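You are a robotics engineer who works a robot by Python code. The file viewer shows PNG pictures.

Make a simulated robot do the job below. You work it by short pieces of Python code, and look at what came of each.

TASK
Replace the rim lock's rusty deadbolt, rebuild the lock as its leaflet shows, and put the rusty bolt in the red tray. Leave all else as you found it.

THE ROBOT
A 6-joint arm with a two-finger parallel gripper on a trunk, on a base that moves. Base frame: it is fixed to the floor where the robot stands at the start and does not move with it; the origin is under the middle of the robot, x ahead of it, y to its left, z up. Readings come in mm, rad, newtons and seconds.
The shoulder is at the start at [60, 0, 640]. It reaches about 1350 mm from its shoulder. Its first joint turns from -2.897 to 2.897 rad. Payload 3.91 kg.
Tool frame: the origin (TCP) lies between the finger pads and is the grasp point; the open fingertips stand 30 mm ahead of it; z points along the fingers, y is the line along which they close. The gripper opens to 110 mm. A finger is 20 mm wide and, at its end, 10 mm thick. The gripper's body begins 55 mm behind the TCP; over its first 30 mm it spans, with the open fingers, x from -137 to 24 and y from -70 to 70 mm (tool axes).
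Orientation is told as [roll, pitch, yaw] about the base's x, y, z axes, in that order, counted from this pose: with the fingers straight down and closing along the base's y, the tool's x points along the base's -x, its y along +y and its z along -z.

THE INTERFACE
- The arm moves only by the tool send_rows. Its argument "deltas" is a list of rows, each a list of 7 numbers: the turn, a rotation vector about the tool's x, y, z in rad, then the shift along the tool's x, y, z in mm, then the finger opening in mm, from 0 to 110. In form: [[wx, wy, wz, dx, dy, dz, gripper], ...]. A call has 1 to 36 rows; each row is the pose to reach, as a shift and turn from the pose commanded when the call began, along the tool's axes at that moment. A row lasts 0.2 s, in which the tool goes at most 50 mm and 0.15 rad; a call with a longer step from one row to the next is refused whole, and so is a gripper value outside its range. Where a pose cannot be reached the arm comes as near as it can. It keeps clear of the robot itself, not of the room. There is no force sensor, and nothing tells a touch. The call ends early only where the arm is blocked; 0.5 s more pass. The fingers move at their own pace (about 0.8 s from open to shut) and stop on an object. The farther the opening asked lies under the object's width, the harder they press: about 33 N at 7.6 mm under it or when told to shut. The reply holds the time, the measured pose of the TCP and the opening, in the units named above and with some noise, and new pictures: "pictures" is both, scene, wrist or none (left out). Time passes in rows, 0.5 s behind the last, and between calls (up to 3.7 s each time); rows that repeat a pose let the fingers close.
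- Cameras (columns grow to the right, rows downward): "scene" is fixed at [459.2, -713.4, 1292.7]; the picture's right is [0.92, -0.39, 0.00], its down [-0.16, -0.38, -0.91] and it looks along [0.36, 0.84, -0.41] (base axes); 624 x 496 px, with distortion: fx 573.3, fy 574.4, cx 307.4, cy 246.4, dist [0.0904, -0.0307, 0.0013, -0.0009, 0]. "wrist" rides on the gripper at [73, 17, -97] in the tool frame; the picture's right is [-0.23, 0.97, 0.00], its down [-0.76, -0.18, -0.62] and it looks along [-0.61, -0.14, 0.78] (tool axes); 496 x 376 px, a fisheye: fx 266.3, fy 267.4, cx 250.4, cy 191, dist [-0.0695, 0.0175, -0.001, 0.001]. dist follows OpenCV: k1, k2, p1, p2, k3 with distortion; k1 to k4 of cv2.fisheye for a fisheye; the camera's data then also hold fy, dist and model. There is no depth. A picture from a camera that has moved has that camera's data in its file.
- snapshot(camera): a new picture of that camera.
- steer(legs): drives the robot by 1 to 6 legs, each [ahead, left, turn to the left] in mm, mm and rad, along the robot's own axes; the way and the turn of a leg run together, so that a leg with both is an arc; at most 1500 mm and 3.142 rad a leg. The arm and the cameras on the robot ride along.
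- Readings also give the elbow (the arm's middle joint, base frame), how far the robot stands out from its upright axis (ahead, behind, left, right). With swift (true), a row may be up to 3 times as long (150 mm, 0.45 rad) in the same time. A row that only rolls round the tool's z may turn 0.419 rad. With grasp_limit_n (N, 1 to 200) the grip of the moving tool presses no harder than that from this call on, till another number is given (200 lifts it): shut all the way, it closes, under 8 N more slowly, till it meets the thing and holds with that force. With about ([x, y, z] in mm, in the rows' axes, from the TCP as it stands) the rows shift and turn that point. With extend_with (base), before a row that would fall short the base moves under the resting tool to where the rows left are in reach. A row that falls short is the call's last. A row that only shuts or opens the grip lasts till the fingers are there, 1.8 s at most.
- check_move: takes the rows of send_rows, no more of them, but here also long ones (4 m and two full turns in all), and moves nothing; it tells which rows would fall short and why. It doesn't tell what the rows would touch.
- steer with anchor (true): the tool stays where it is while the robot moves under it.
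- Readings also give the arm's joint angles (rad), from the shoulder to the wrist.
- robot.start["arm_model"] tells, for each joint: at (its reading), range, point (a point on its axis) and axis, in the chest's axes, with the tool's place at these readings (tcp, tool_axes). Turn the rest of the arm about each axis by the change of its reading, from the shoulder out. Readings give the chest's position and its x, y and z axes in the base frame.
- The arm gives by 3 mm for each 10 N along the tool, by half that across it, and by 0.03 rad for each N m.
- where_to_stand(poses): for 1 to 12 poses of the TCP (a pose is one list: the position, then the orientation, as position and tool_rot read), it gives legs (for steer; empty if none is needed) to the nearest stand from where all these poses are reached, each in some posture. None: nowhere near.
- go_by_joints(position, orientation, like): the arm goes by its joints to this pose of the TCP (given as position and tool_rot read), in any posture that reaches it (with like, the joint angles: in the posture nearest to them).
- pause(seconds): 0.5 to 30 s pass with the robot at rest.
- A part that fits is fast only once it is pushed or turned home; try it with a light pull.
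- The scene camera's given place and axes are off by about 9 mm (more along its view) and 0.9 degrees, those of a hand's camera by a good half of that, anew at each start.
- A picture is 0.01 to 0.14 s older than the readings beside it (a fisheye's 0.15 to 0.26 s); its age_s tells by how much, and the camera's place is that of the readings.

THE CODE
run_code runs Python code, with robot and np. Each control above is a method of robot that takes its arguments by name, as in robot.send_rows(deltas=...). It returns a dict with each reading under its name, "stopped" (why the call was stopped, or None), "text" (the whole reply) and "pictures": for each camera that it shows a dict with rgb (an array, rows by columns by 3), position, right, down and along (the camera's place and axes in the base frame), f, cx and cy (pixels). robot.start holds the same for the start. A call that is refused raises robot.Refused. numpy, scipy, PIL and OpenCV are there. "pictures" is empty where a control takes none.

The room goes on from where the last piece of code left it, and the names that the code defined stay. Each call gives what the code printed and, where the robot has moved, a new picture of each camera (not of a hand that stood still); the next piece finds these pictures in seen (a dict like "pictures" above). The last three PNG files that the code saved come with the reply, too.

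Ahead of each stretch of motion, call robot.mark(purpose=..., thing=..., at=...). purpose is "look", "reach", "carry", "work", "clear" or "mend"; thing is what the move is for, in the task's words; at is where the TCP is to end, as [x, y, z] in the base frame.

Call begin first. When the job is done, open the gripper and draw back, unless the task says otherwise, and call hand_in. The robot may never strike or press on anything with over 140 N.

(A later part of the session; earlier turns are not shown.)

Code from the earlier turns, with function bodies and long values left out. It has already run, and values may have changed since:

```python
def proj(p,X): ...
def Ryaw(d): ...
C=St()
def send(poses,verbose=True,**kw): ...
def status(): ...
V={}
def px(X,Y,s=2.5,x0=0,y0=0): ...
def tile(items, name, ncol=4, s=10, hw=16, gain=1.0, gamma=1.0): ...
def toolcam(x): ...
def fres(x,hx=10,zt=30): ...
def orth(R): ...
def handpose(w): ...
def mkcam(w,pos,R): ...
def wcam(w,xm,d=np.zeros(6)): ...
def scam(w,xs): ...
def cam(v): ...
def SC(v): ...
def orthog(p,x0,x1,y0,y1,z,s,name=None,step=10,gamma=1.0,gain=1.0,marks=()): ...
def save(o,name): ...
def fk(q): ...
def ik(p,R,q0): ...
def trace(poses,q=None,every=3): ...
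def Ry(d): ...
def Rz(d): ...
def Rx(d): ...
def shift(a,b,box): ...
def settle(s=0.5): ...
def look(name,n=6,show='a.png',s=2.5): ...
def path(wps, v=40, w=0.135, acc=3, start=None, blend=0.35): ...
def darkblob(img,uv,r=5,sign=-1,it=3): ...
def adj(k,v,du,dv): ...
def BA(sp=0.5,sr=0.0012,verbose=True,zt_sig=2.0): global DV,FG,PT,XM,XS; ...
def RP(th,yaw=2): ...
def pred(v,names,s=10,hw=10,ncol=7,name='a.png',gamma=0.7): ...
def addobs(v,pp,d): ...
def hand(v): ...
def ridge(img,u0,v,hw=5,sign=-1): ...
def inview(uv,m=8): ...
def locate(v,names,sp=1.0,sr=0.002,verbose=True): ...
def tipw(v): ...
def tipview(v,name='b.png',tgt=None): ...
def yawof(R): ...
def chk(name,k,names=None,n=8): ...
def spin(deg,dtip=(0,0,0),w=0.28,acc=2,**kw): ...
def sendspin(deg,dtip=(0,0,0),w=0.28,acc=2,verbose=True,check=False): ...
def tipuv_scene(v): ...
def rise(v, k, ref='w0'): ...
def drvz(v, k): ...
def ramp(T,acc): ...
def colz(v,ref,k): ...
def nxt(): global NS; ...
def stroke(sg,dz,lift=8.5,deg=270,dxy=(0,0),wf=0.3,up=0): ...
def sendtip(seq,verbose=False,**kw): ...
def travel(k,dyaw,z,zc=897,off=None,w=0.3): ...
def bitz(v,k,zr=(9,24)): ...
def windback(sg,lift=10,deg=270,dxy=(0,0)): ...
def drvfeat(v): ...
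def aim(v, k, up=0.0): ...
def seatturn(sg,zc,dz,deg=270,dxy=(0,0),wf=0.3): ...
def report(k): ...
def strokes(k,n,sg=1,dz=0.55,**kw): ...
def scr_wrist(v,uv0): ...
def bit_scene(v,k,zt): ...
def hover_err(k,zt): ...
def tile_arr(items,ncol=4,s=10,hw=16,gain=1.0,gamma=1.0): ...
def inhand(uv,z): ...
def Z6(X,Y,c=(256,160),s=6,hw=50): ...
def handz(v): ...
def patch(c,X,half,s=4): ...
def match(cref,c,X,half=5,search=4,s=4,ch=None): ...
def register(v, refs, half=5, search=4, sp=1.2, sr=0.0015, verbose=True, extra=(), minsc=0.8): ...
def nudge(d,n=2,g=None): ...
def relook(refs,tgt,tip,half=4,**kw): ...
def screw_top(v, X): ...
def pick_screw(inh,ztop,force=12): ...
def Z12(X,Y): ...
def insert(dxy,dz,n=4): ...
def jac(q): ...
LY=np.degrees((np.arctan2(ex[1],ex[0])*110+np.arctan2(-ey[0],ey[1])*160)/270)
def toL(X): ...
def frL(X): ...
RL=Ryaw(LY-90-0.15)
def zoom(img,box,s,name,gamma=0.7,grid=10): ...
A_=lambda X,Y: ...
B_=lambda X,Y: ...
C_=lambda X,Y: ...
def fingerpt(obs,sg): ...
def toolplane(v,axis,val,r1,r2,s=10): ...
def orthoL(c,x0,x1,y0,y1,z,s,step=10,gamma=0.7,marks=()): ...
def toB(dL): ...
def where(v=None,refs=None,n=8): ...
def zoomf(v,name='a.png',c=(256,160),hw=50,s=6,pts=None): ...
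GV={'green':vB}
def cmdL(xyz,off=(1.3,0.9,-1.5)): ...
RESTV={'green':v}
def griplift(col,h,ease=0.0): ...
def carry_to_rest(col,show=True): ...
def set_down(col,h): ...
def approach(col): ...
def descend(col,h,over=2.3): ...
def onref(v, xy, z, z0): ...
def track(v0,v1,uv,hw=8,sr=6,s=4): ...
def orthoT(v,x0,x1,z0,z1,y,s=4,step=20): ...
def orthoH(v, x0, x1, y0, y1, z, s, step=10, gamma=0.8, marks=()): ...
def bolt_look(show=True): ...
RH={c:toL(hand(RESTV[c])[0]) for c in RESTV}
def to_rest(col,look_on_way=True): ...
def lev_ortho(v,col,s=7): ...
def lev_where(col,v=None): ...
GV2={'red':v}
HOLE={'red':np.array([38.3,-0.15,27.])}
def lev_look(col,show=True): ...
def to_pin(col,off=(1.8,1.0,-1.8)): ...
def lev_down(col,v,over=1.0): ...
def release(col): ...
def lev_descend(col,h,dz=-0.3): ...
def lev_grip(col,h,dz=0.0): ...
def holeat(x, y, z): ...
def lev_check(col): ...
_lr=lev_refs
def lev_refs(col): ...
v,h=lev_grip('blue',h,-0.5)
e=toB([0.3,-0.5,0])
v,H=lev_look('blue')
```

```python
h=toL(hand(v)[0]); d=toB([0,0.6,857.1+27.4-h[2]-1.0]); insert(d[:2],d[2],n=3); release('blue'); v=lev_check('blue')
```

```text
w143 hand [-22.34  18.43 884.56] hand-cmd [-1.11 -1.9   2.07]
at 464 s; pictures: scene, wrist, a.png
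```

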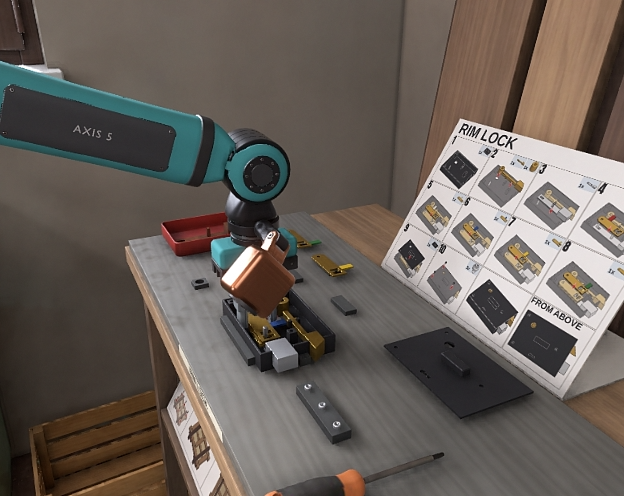

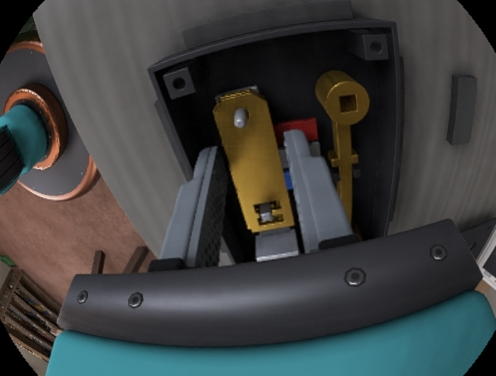

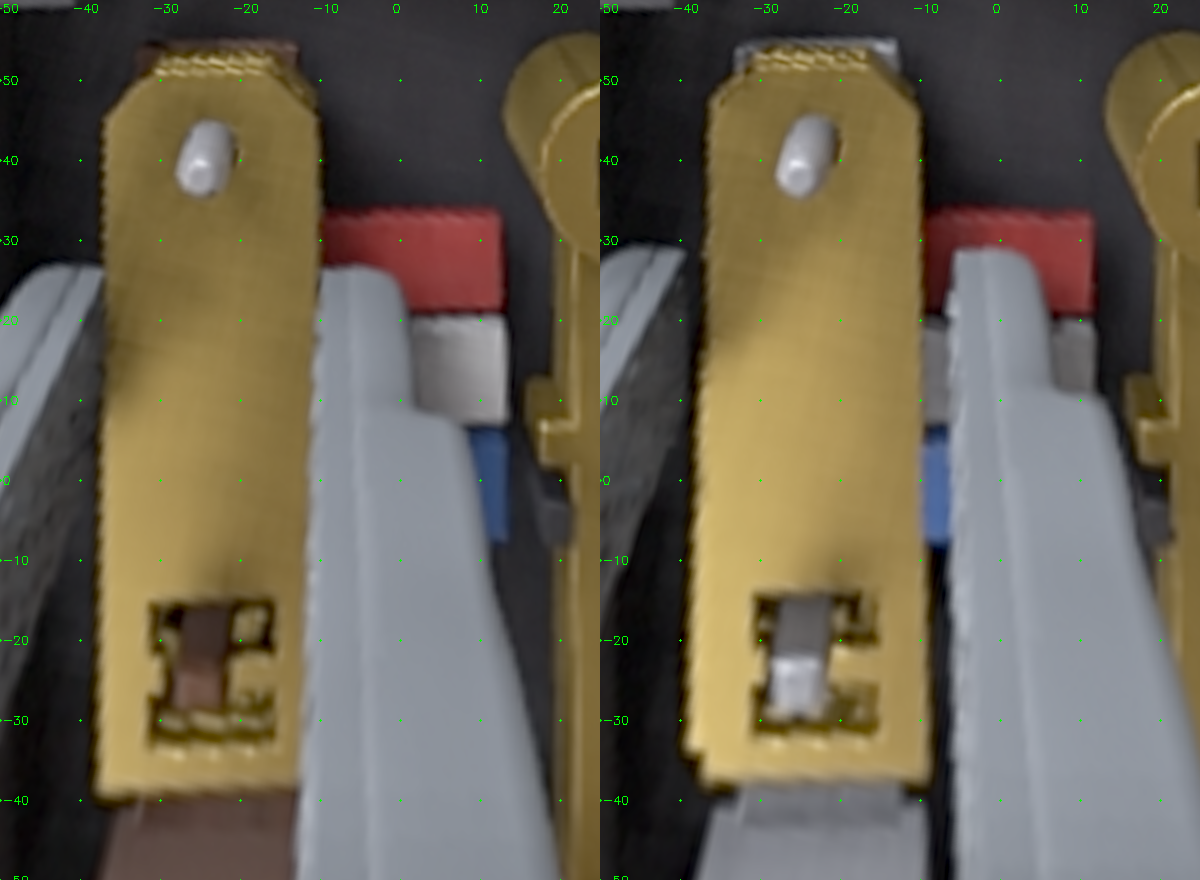

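```python
v=to_rest('yellow'); v,h=lev_where('yellow',v)
save(np.hstack([lev_ortho(x,'yellow') for x in (RESTV['yellow'],v)]+[orthoH(GV['yellow'],-55,57,-25,45,27,7)]),'a.png')
```

```text
w144 hover hand [162.41 147.41 888.28] w 34.9
register w144 [-0.75  1.54  0.57] [0.12 0.03 0.07] {0: [-0.0, -0.1], 1: [-0.3, 0.1], 2: [0.2, 0.1], 3: [-0.0, -0.0], 4: [0.2, 0.1], 5: [0.0, 0.0], 6: [-0.1, -0.2]} hand [865.09 120.89 888.85] -cmd [-2.98 -1.23  4.47]
w144 hand-rest [-1.47  0.33 11.97] read z 887.1 cmd z 884.3854887783342 w 34.9
at 467 s; pictures: scene, wrist, a.png
```

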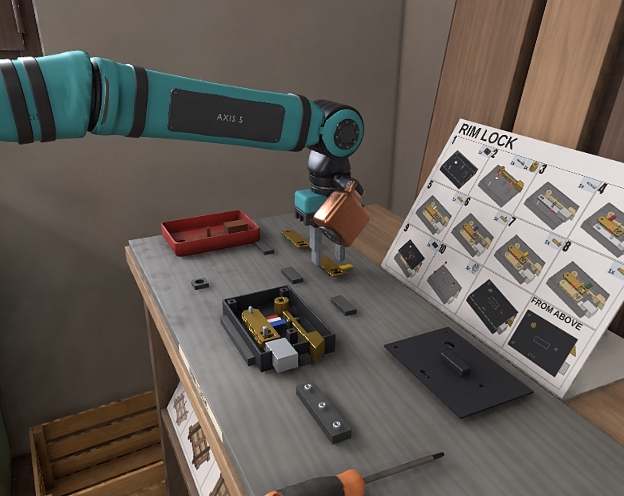

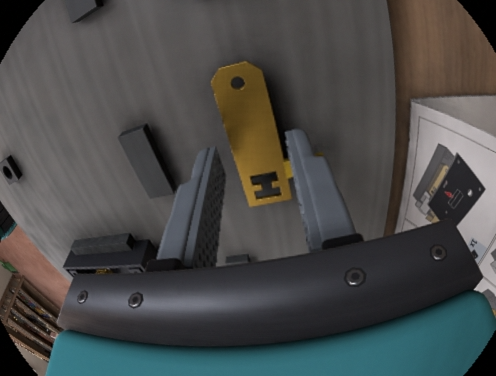

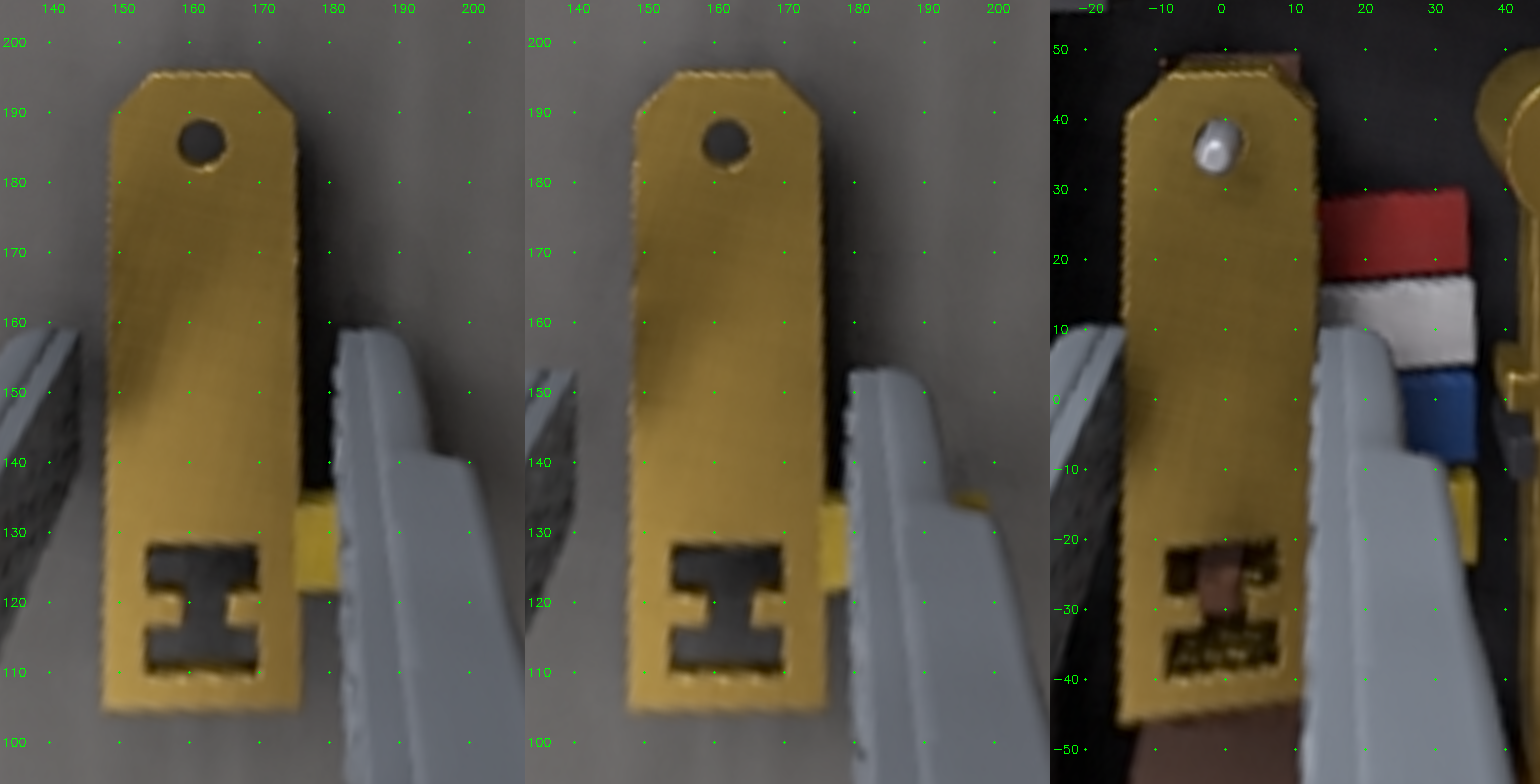

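```python
v,h=lev_descend('yellow',h+[1.0,0.4,0],dz=1.8)
```

```text
register w145 [-0.23  0.06  0.1 ] [ 0.11  0.06 -0.  ] {0: [0.3, -0.0], 1: [-0.6, 0.2], 2: [0.1, -0.1], 3: [0.0, -0.0], 4: [0.0, -0.1], 5: [-0.0, 0.0], 6: [-0.1, 0.0]} hand [865.74 121.53 876.32] -cmd [-2.32 -0.06  2.1 ]
w145 hand-rest [-0.8   0.95 -0.57] read z 876.6 cmd z 874.2177376888259 w 32.9
at 469 s; pictures: scene, wrist
```

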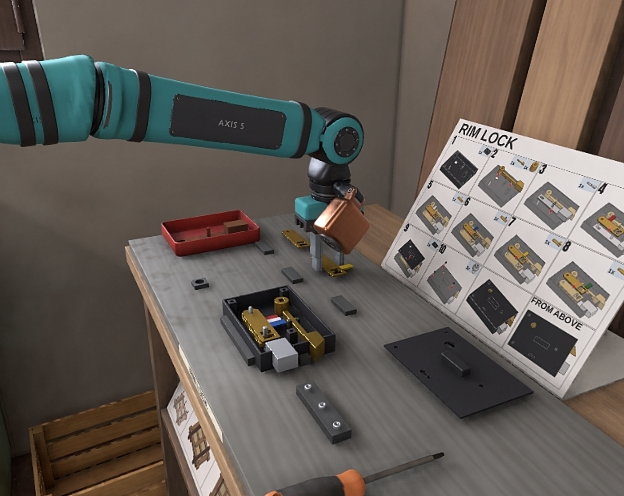

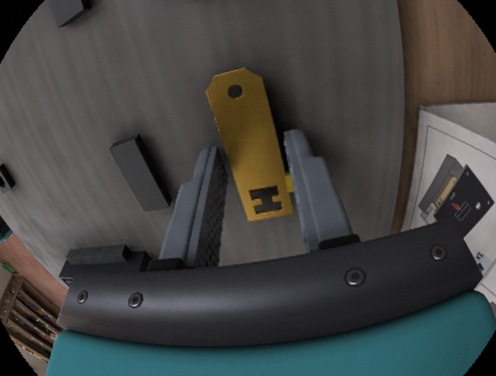

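```python
v,h=lev_grip('yellow',h+[0.3,0,0],2.2)
```

```text
register w146 [ 0.06 -0.27  0.52] [0.22 0.05 1.38] {0: [0.1, -0.1], 1: [-0.3, 0.1], 2: [-0.1, 0.1], 3: [-0.1, 0.0], 4: [0.6, -0.1], 5: [-0.2, -0.0], 6: [0.4, -0.1]} hand [865.98 121.06 877.64] -cmd [-2.28 -0.54  1.22]
w146 hand-rest [-0.57  0.46  0.76] read z 877.4 cmd z 876.4177376888259 w 26.2
at 470 s; pictures: scene, wrist, a.png
```

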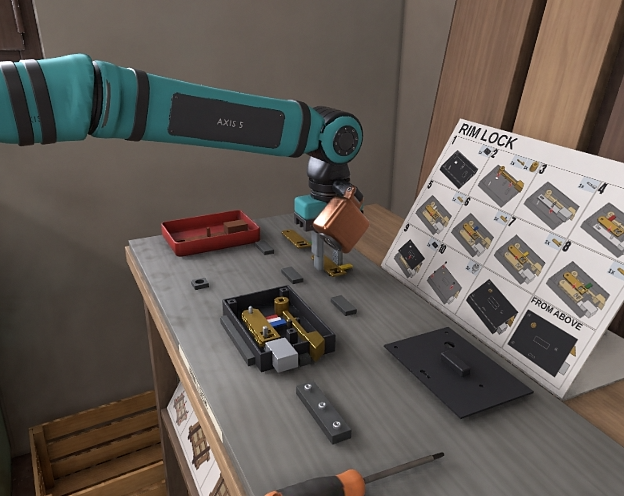

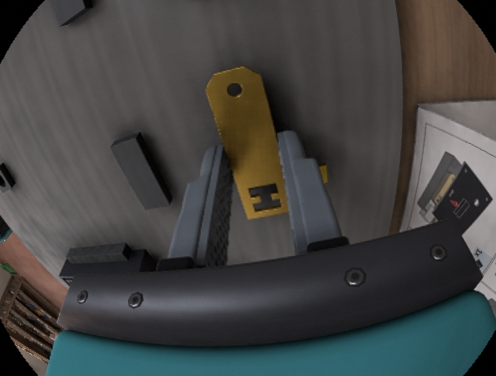

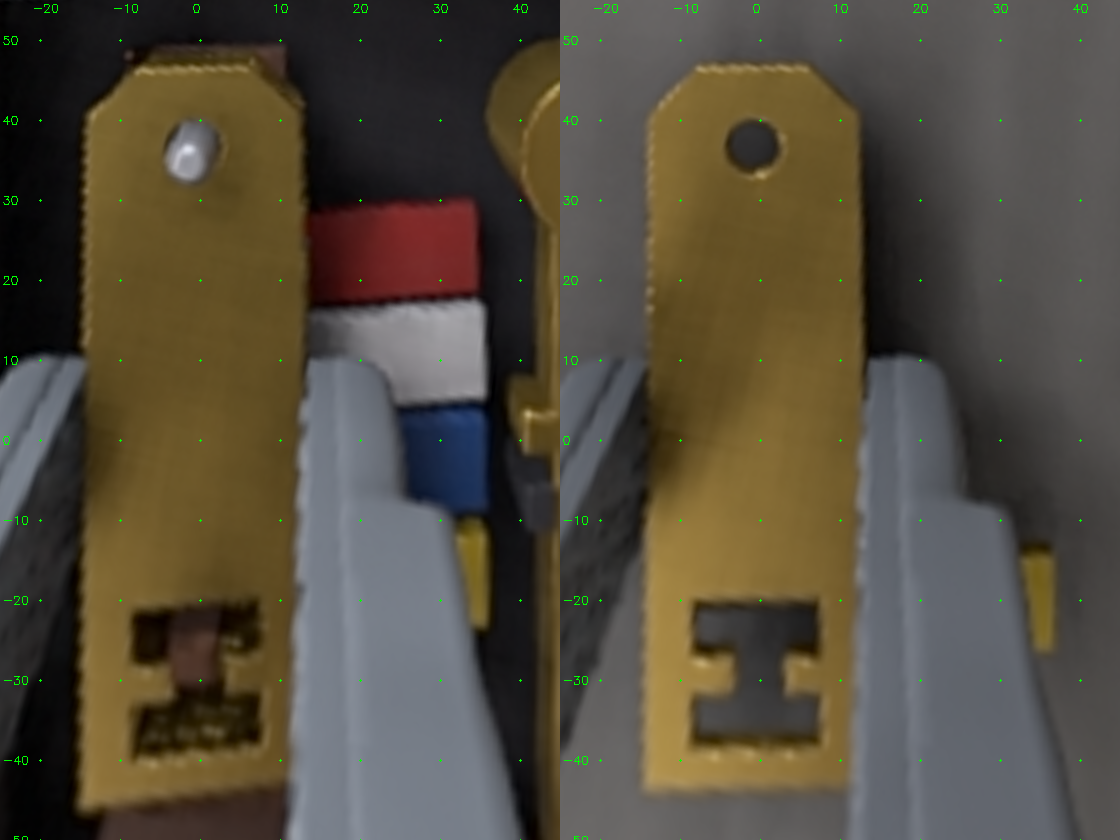

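```python
HOLE['yellow']=holeat(36.5,-0.8,26.4)
v,H=to_pin('yellow',off=(1.4,2.2,-2.5))
```

```text
w147 hand [-23.6    5.48 898.42] yaw -0.01 hand-cmd [-2.02 -2.38  1.42] read z 898.4 26.2 hole [-24.26  42.   871.82]
at 473 s; pictures: scene, wrist, a.png
```

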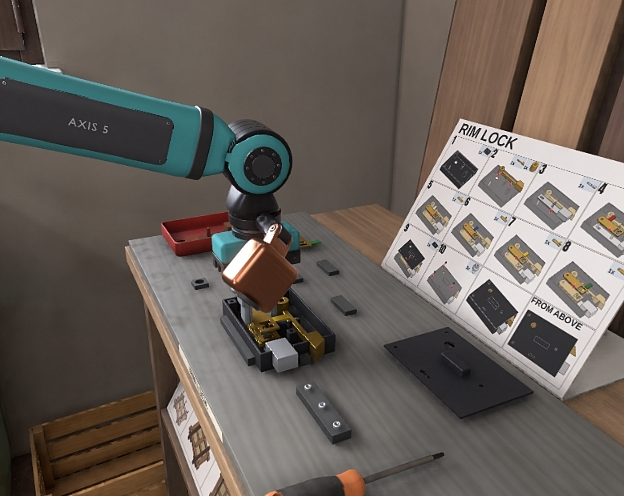

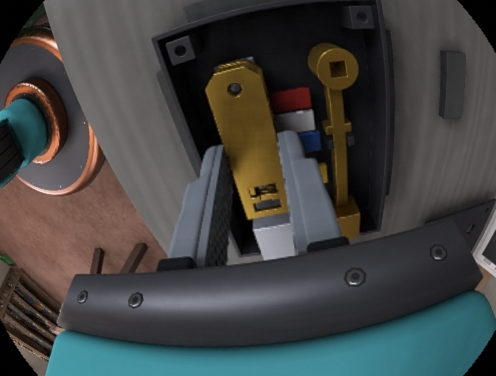

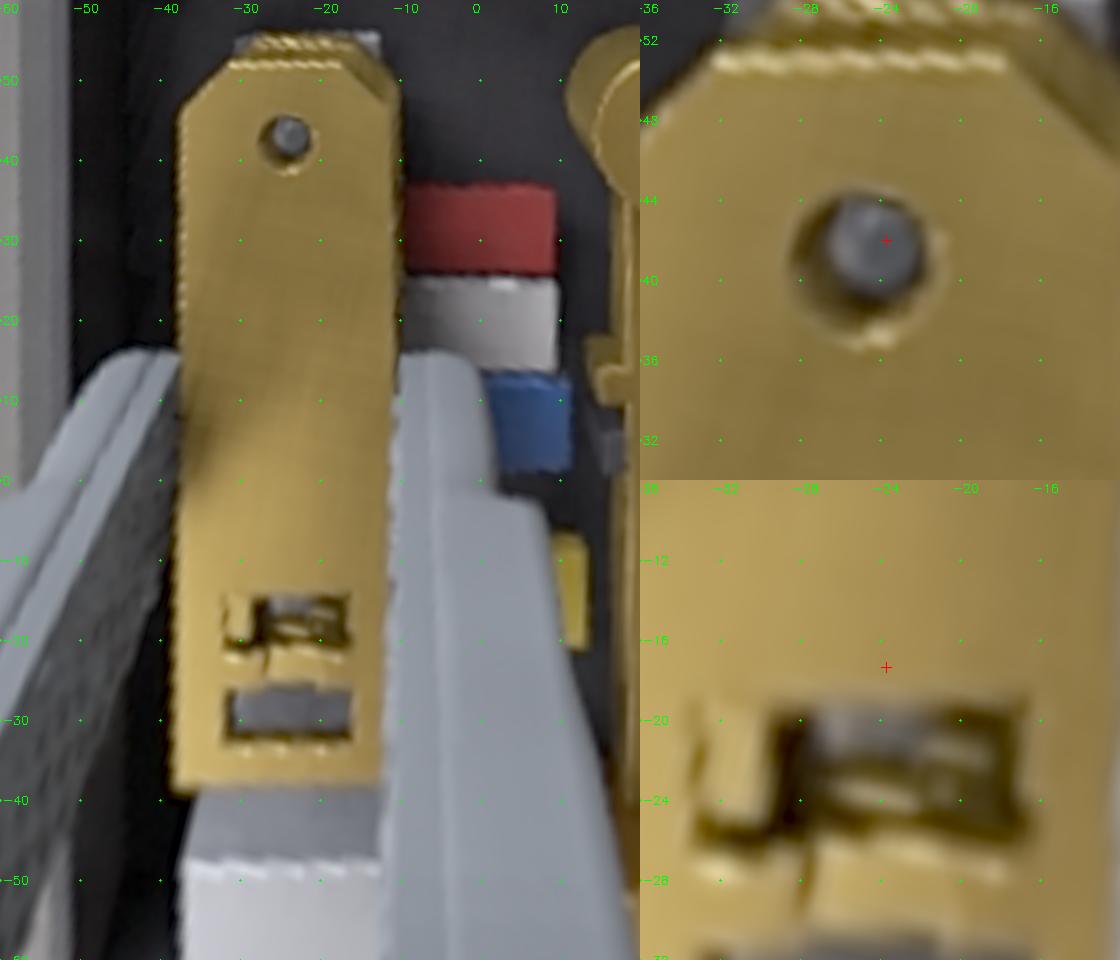

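```python
h=toL(hand(v)[0]); d=toB([0.0,0.4,887.1-h[2]-0.5]); p0=C.p.copy()
send([(p0+d*[min(1,3*s),min(1,3*s),s],RL,0) for s in ramp(4.5,1.5)],verbose=False); v,H=lev_look('yellow')
```

```text
w148 hand [-23.72   5.27 887.18] yaw -0.14 hand-cmd [-2.11 -3.    2.  ] read z 886.6 26.2 hole [-24.25  41.81 860.6 ]
at 475 s; pictures: scene, wrist, a.png
```

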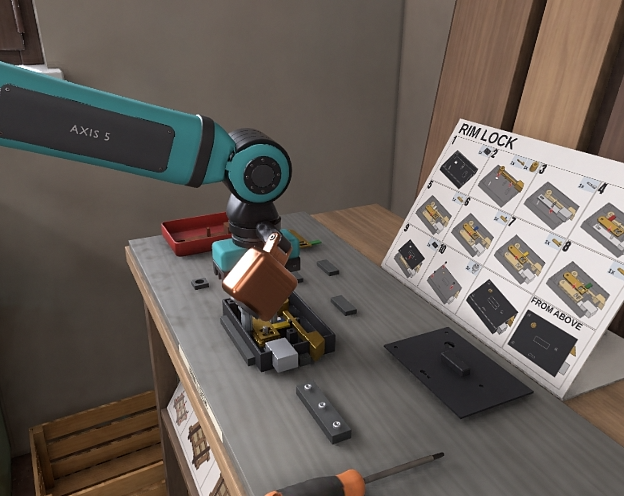

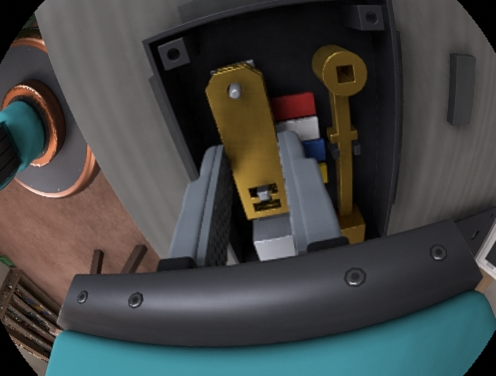

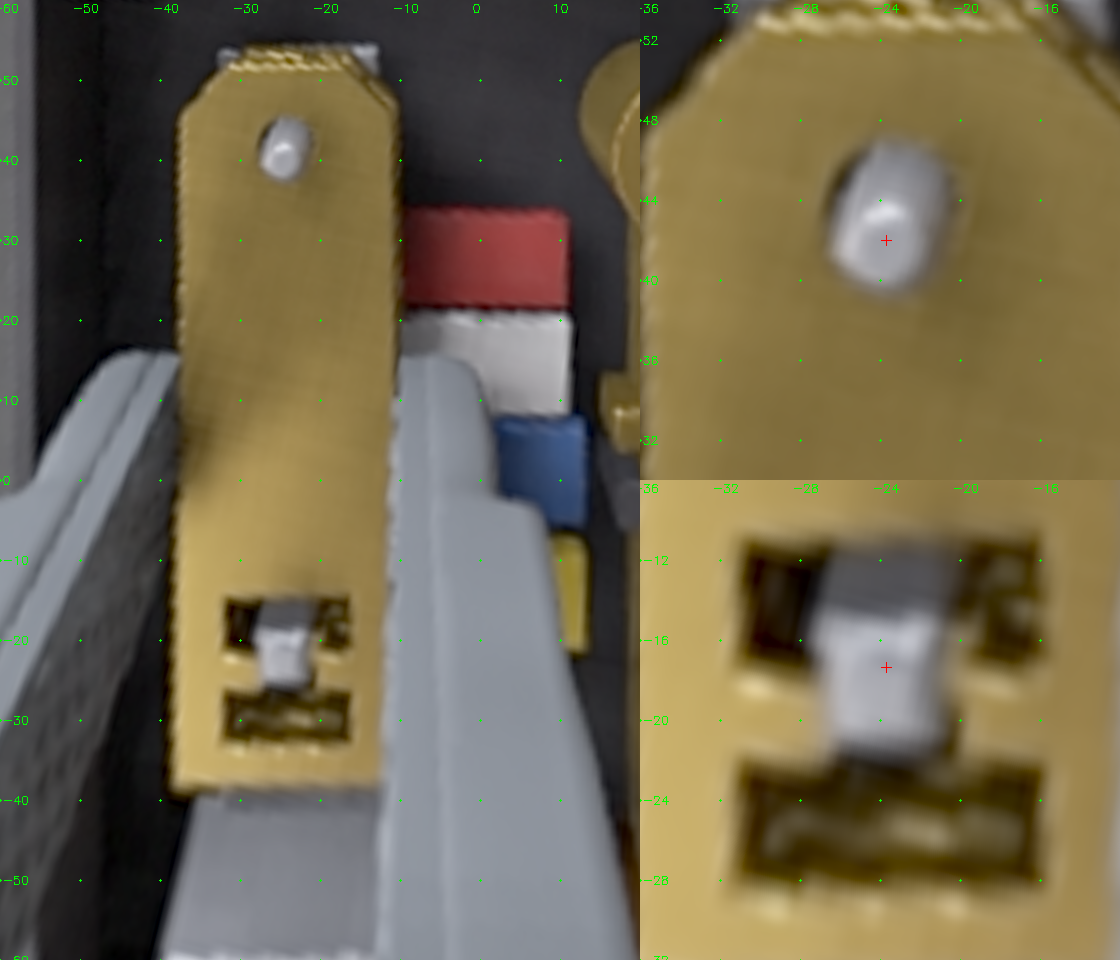

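```python
release('yellow'); v=to_rest('green'); v,h=lev_where('green',v)
save(np.hstack([lev_ortho(x,'green') for x in (RESTV['green'],v)]+[orthoH(GV['green'],-45,67,-25,45,27,7)]),'a.png')
```

```text
w149 hover hand [163.58 270.9  885.48] w 34.5
register w149 [ 1.01 -0.21  1.46] [-0.1  -0.07 -0.24] {0: [-0.1, 0.1], 1: [0.2, -0.2], 2: [-0.1, 0.1], 3: [-0.2, -0.1], 4: [0.2, 0.1], 5: [0.0, 0.0], 6: [0.0, 0.1]} hand [863.32 242.58 886.94] -cmd [ 1.09 -1.84  2.49]
w149 hand-rest [ 2.57 -0.44  9.99] read z 885.1 cmd z 884.4525627222378 w 34.5
at 480 s; pictures: scene, wrist, a.png
```

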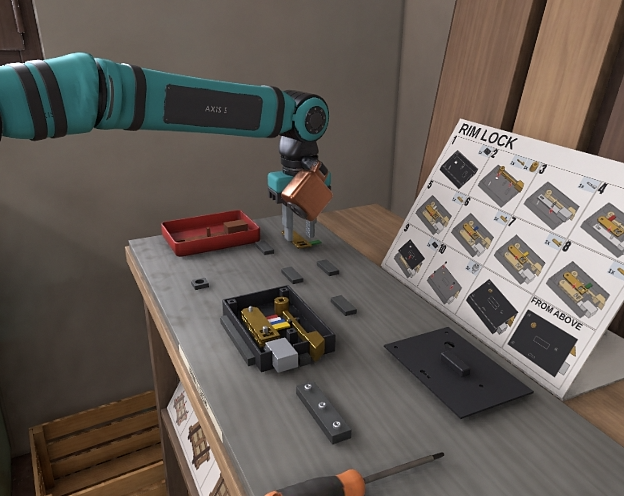

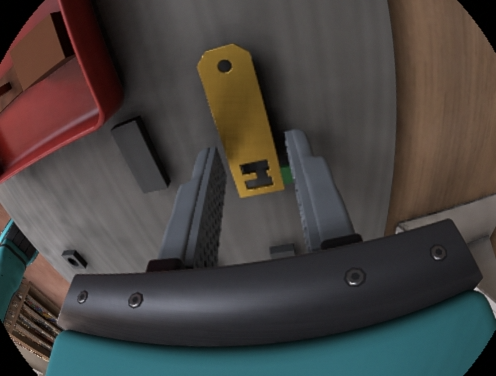

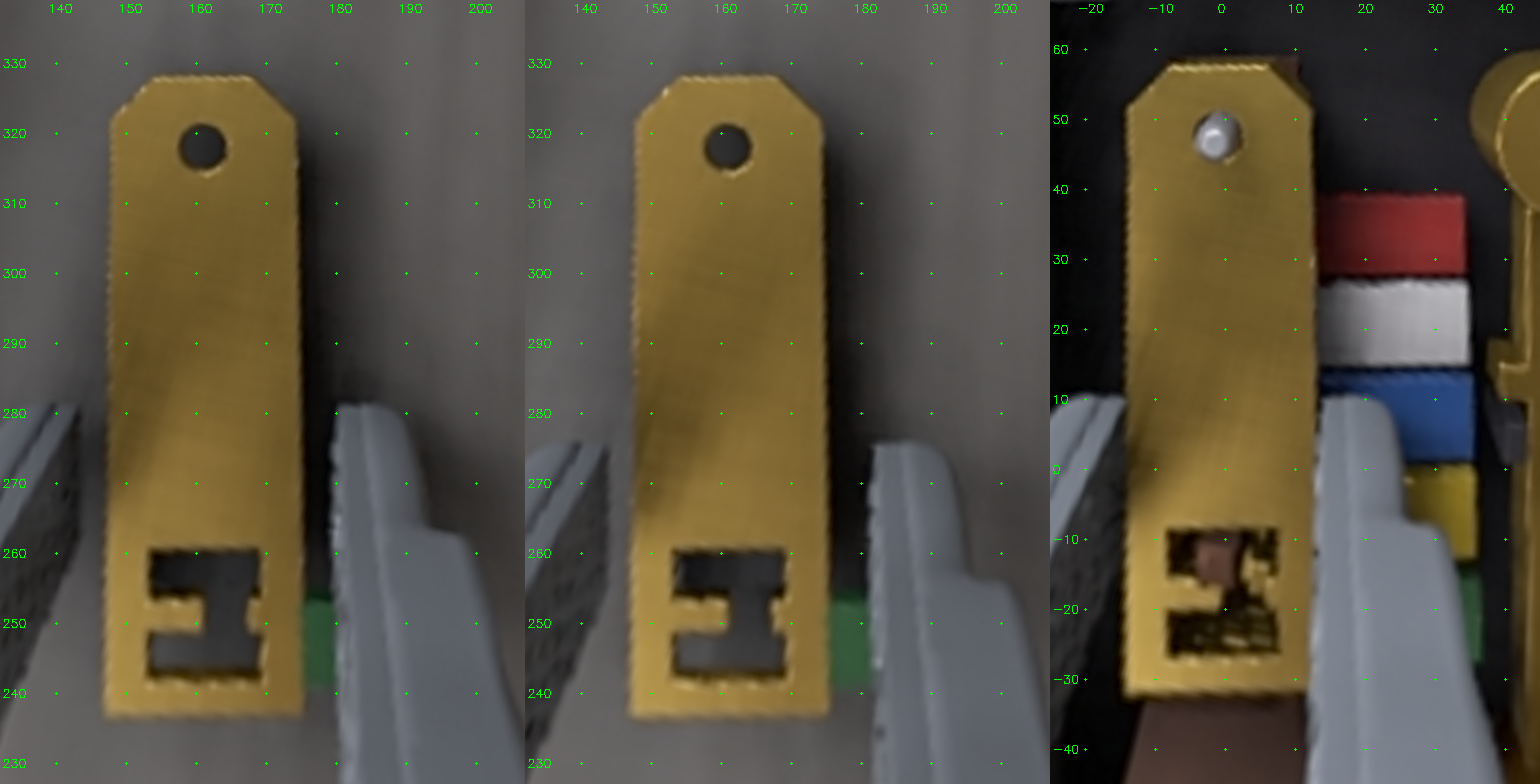

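```python
d=toB(RH['green']-h+[-0.8,0.2,1.6]); p0=C.p.copy()
send([(p0+d*[min(1,2.5*s),min(1,2.5*s),s],RL,34.5) for s in ramp(3,1.5)],verbose=False); v,h=lev_where('green')
```

```text
register w150 [ 0.43 -0.29  0.57] [0.05 0.01 0.63] {0: [0.2, 0.1], 1: [-0.0, 0.0], 2: [-0.3, -0.1], 3: [-0.1, 0.0], 4: [-0.0, -0.1], 5: [-0.1, -0.0], 6: [0.5, 0.0]} hand [857.37 243.42 877.57] -cmd [-1.47 -1.51  1.5 ]
w150 hand-rest [-3.34  0.62  0.62] read z 875.7 cmd z 876.0661631464109 w 34.5
at 482 s; pictures: scene, wrist
```

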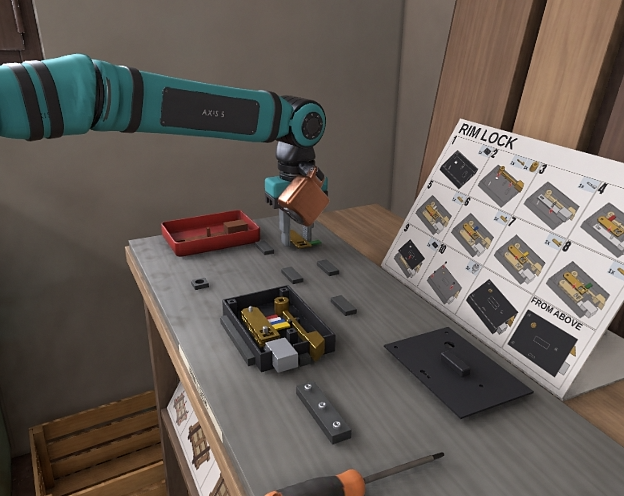

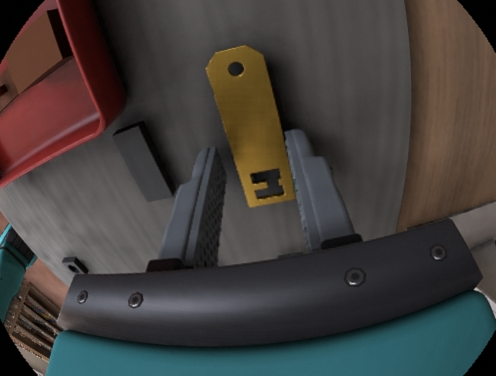

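```python
p=C.p+toB([2.8,0,1.0]); send([(p,RL,33),(p,RL,31),(p,RL,0)],grasp_limit_n=20,verbose=False)
v,h=lev_where('green'); GV2['green']=v
save(np.hstack([orthoH(x,-40,65,-25,45,27,8) for x in (GV['green'],v)]),'a.png')
```

```text
register w151 [ 0.49 -1.39  0.43] [ 0.08 -0.03  7.01] {0: [-0.2, 0.1], 1: [0.1, -0.0], 2: [-0.4, 0.0], 3: [-0.4, -0.1], 4: [0.4, -0.1], 5: [0.3, -0.0], 6: [0.4, 0.0]} hand [860.46 243.76 879.01] -cmd [-1.18 -1.28  1.94]
w151 hand-rest [-0.24  0.84  2.05] read z 879.1 cmd z 877.0661631464109 w 26.8
at 484 s; pictures: scene, wrist, a.png
```

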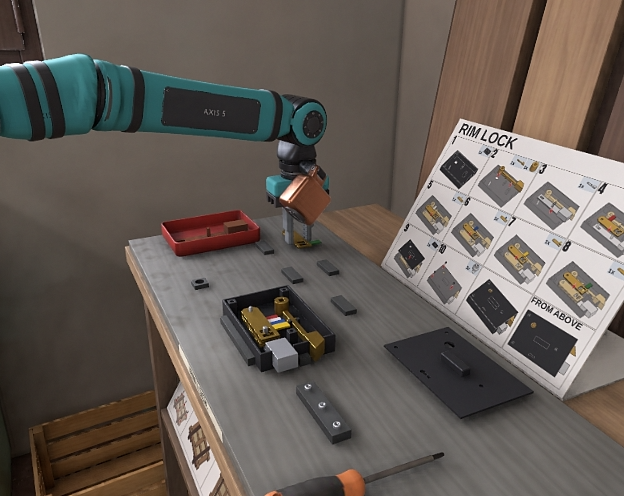

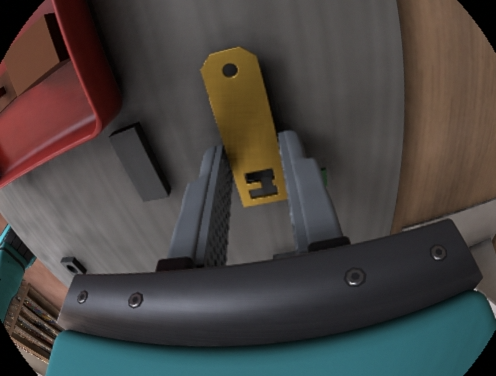

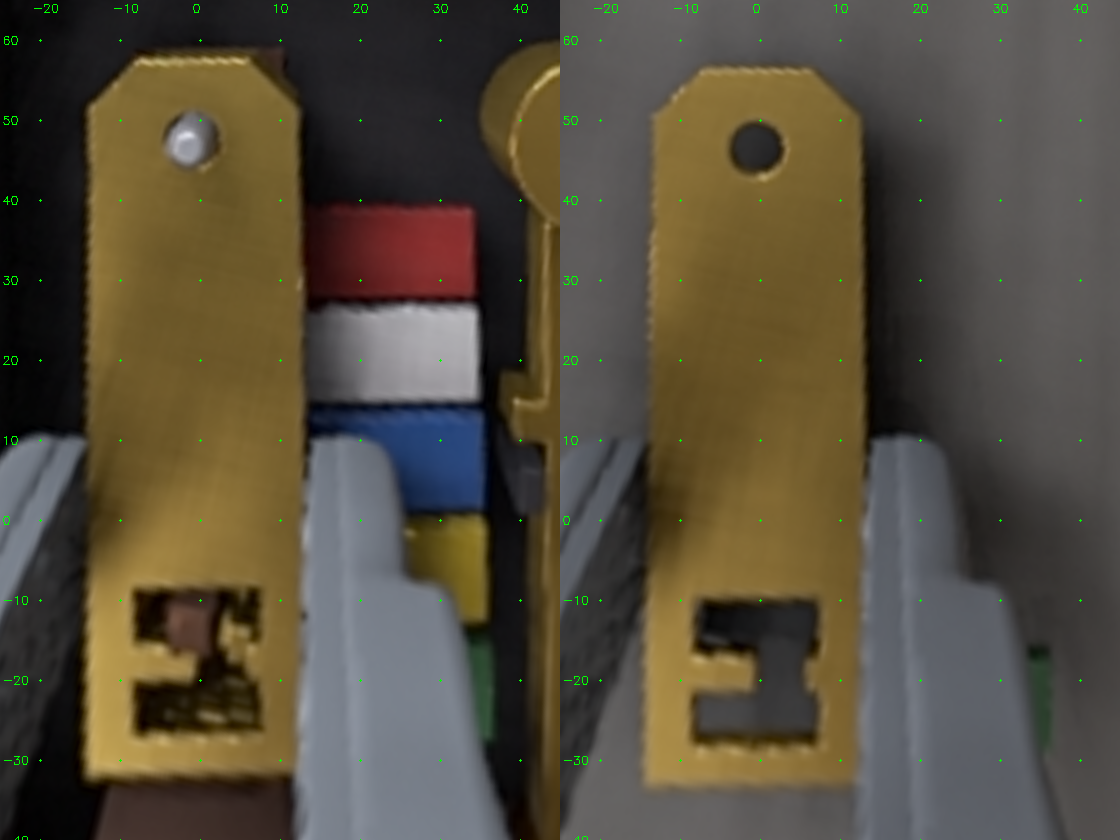

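```python
HOLE['green']=holeat(46.2,-0.25,27.5)
v,H=to_pin('green',off=(1.8,2.3,-1.5))
```

```text
w152 hand [-23.62  -3.49 900.5 ] yaw -0.17 hand-cmd [-2.04 -2.    2.5 ] read z 900.1 26.8 hole [-23.81  42.57 872.93]
at 488 s; pictures: scene, wrist, a.png
```

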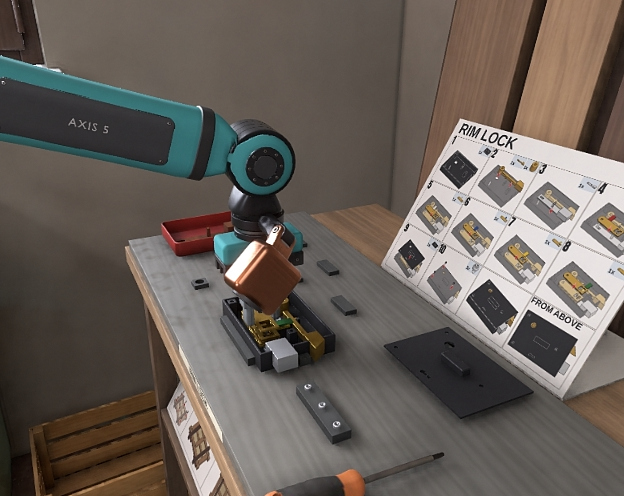

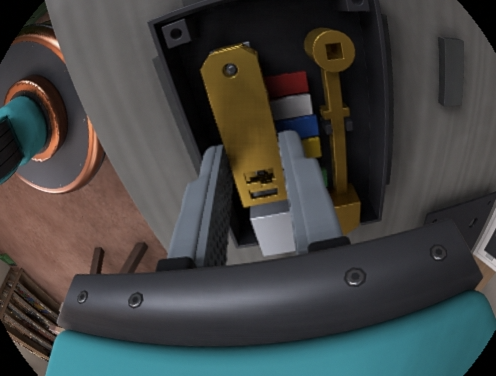

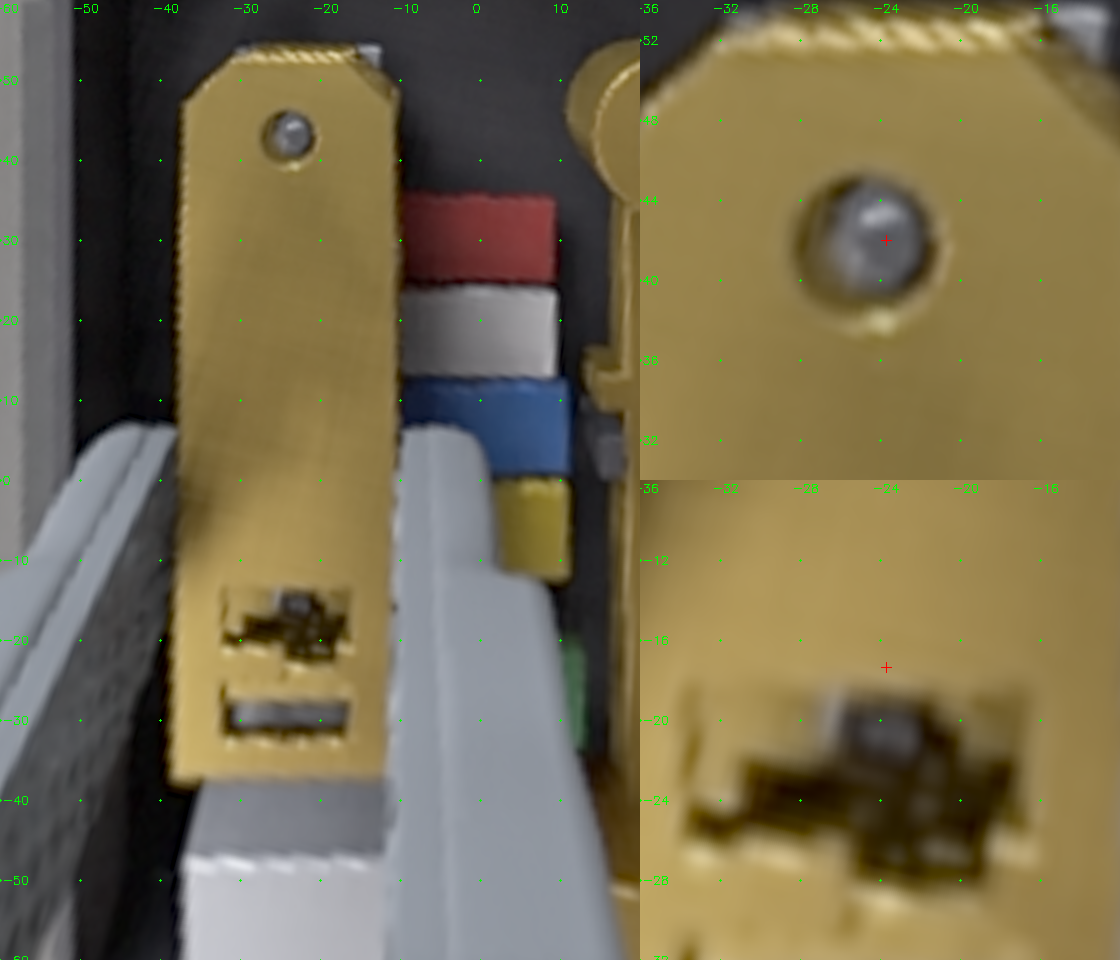

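```python
h=toL(hand(v)[0]); d=toB([0.0,-0.1,863.1+27.5-h[2]-0.8]); p0=C.p.copy(); R1=Ryaw(LY-90+0.15)
send([(p0+d*[min(1,3*s),min(1,3*s),s],R1,0) for s in ramp(4.5,1.5)],verbose=False); v,H=lev_look('green')
```

```text
w153 hand [-23.54  -4.21 891.32] yaw 0.3 hand-cmd [-1.94 -2.61  4.02] read z 891.1 26.8 hole [-24.07  41.79 863.64]
at 490 s; pictures: scene, wrist, a.png
```

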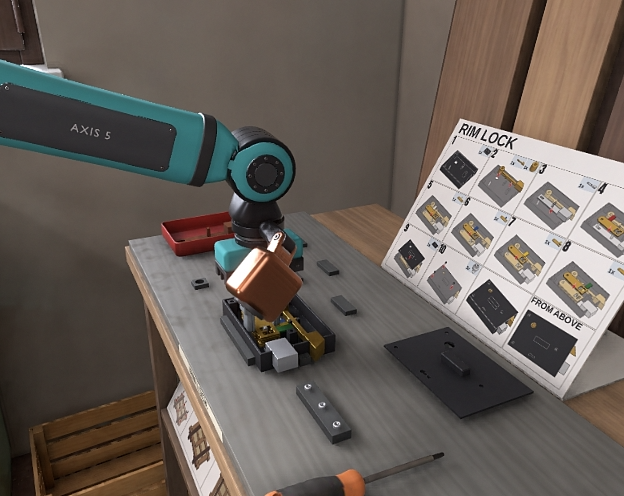

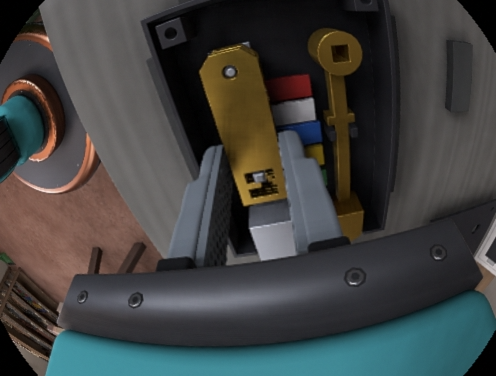

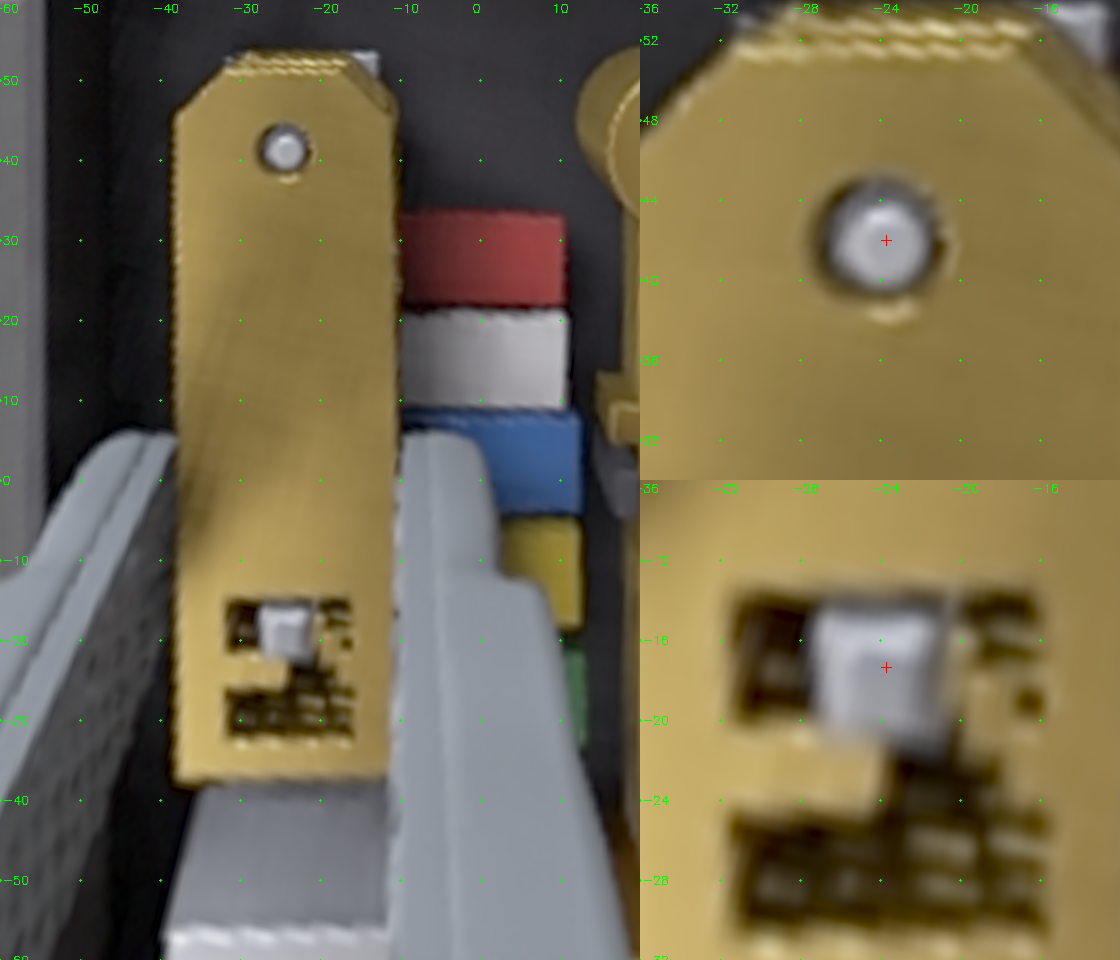

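```python
save(np.hstack([orthoH(x,-40,65,-22,22,27.5,10) for x in ('w151','w152','w153')]),'a.png')
us=proj(SC(v),frL([-23,0,863]))[0]
save(tile_arr([(V[x]['S']['f32'],tuple(us),x) for x in ('w152','w153')],s=10,hw=36,gamma=0.7),'b.png')
```

```text
at 490 s; pictures: a.png, b.png
```

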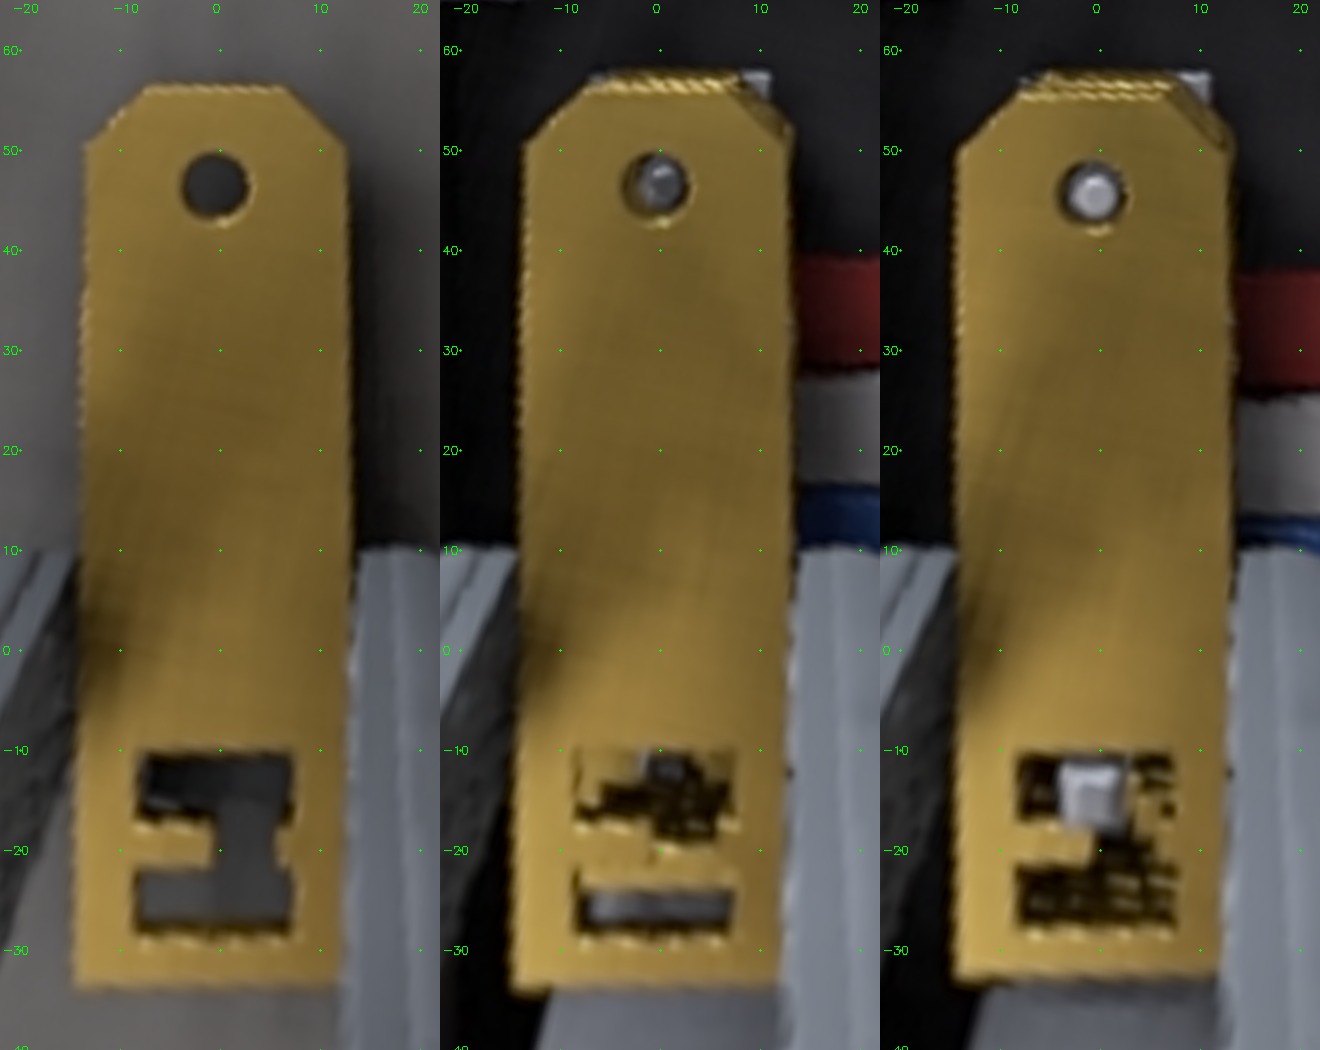

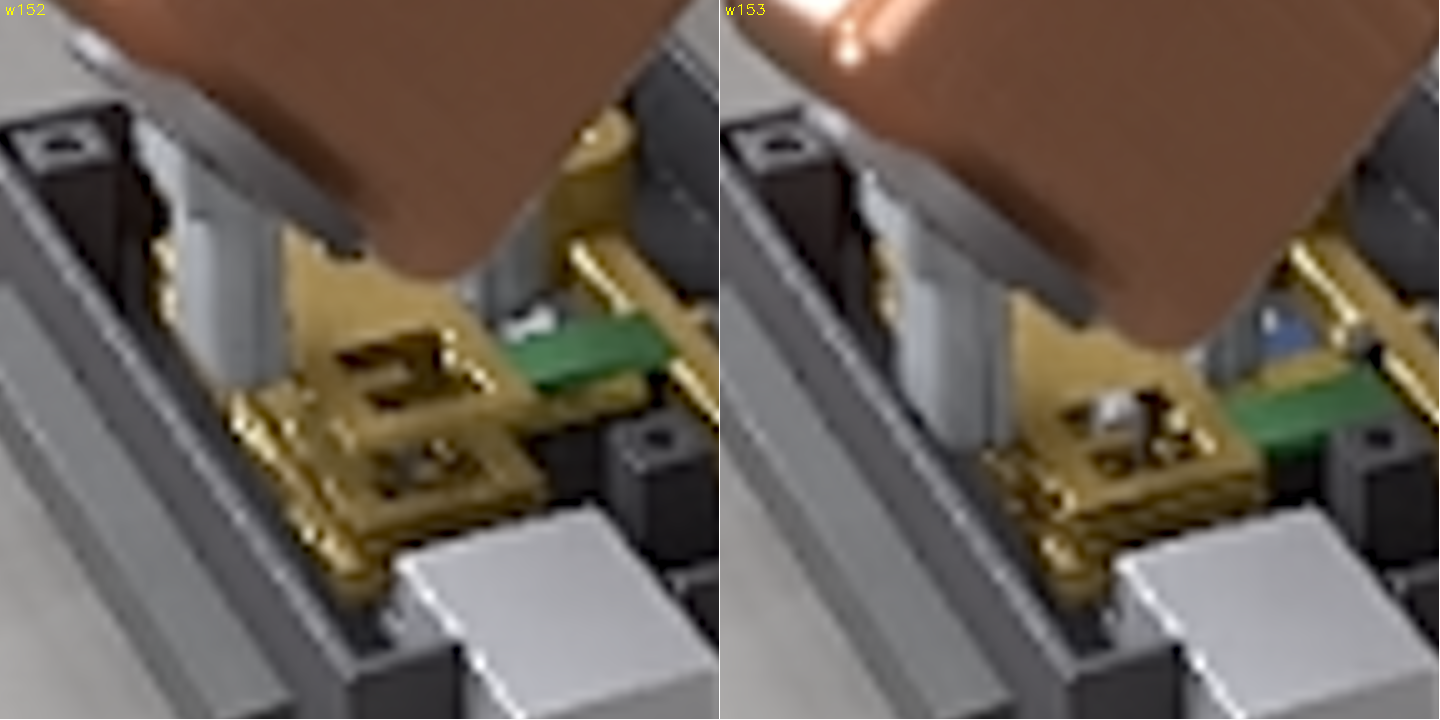

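```python
robot.mark(purpose='mend',thing='green lever',at=C.p.round().tolist())
p=C.p+toB([0.5,1.0,0.3]); send([(p,C.R,0),(p+[0,0,-0.8],C.R,0),(p+[0,0,-1.6],C.R,0)],verbose=False); v,H=lev_look('green')
save(np.hstack([orthoH(x,-40,65,-22,22,27.5,10) for x in ('w151','w153',v)]),'b.png')
```

```text
w154 hand [-23.3   -4.08 890.52] yaw 0.29 hand-cmd [-2.17 -3.49  4.52] read z 889.8 26.8 hole [-23.85  41.81 862.68]
at 491 s; pictures: scene, wrist, a.png, b.png
```

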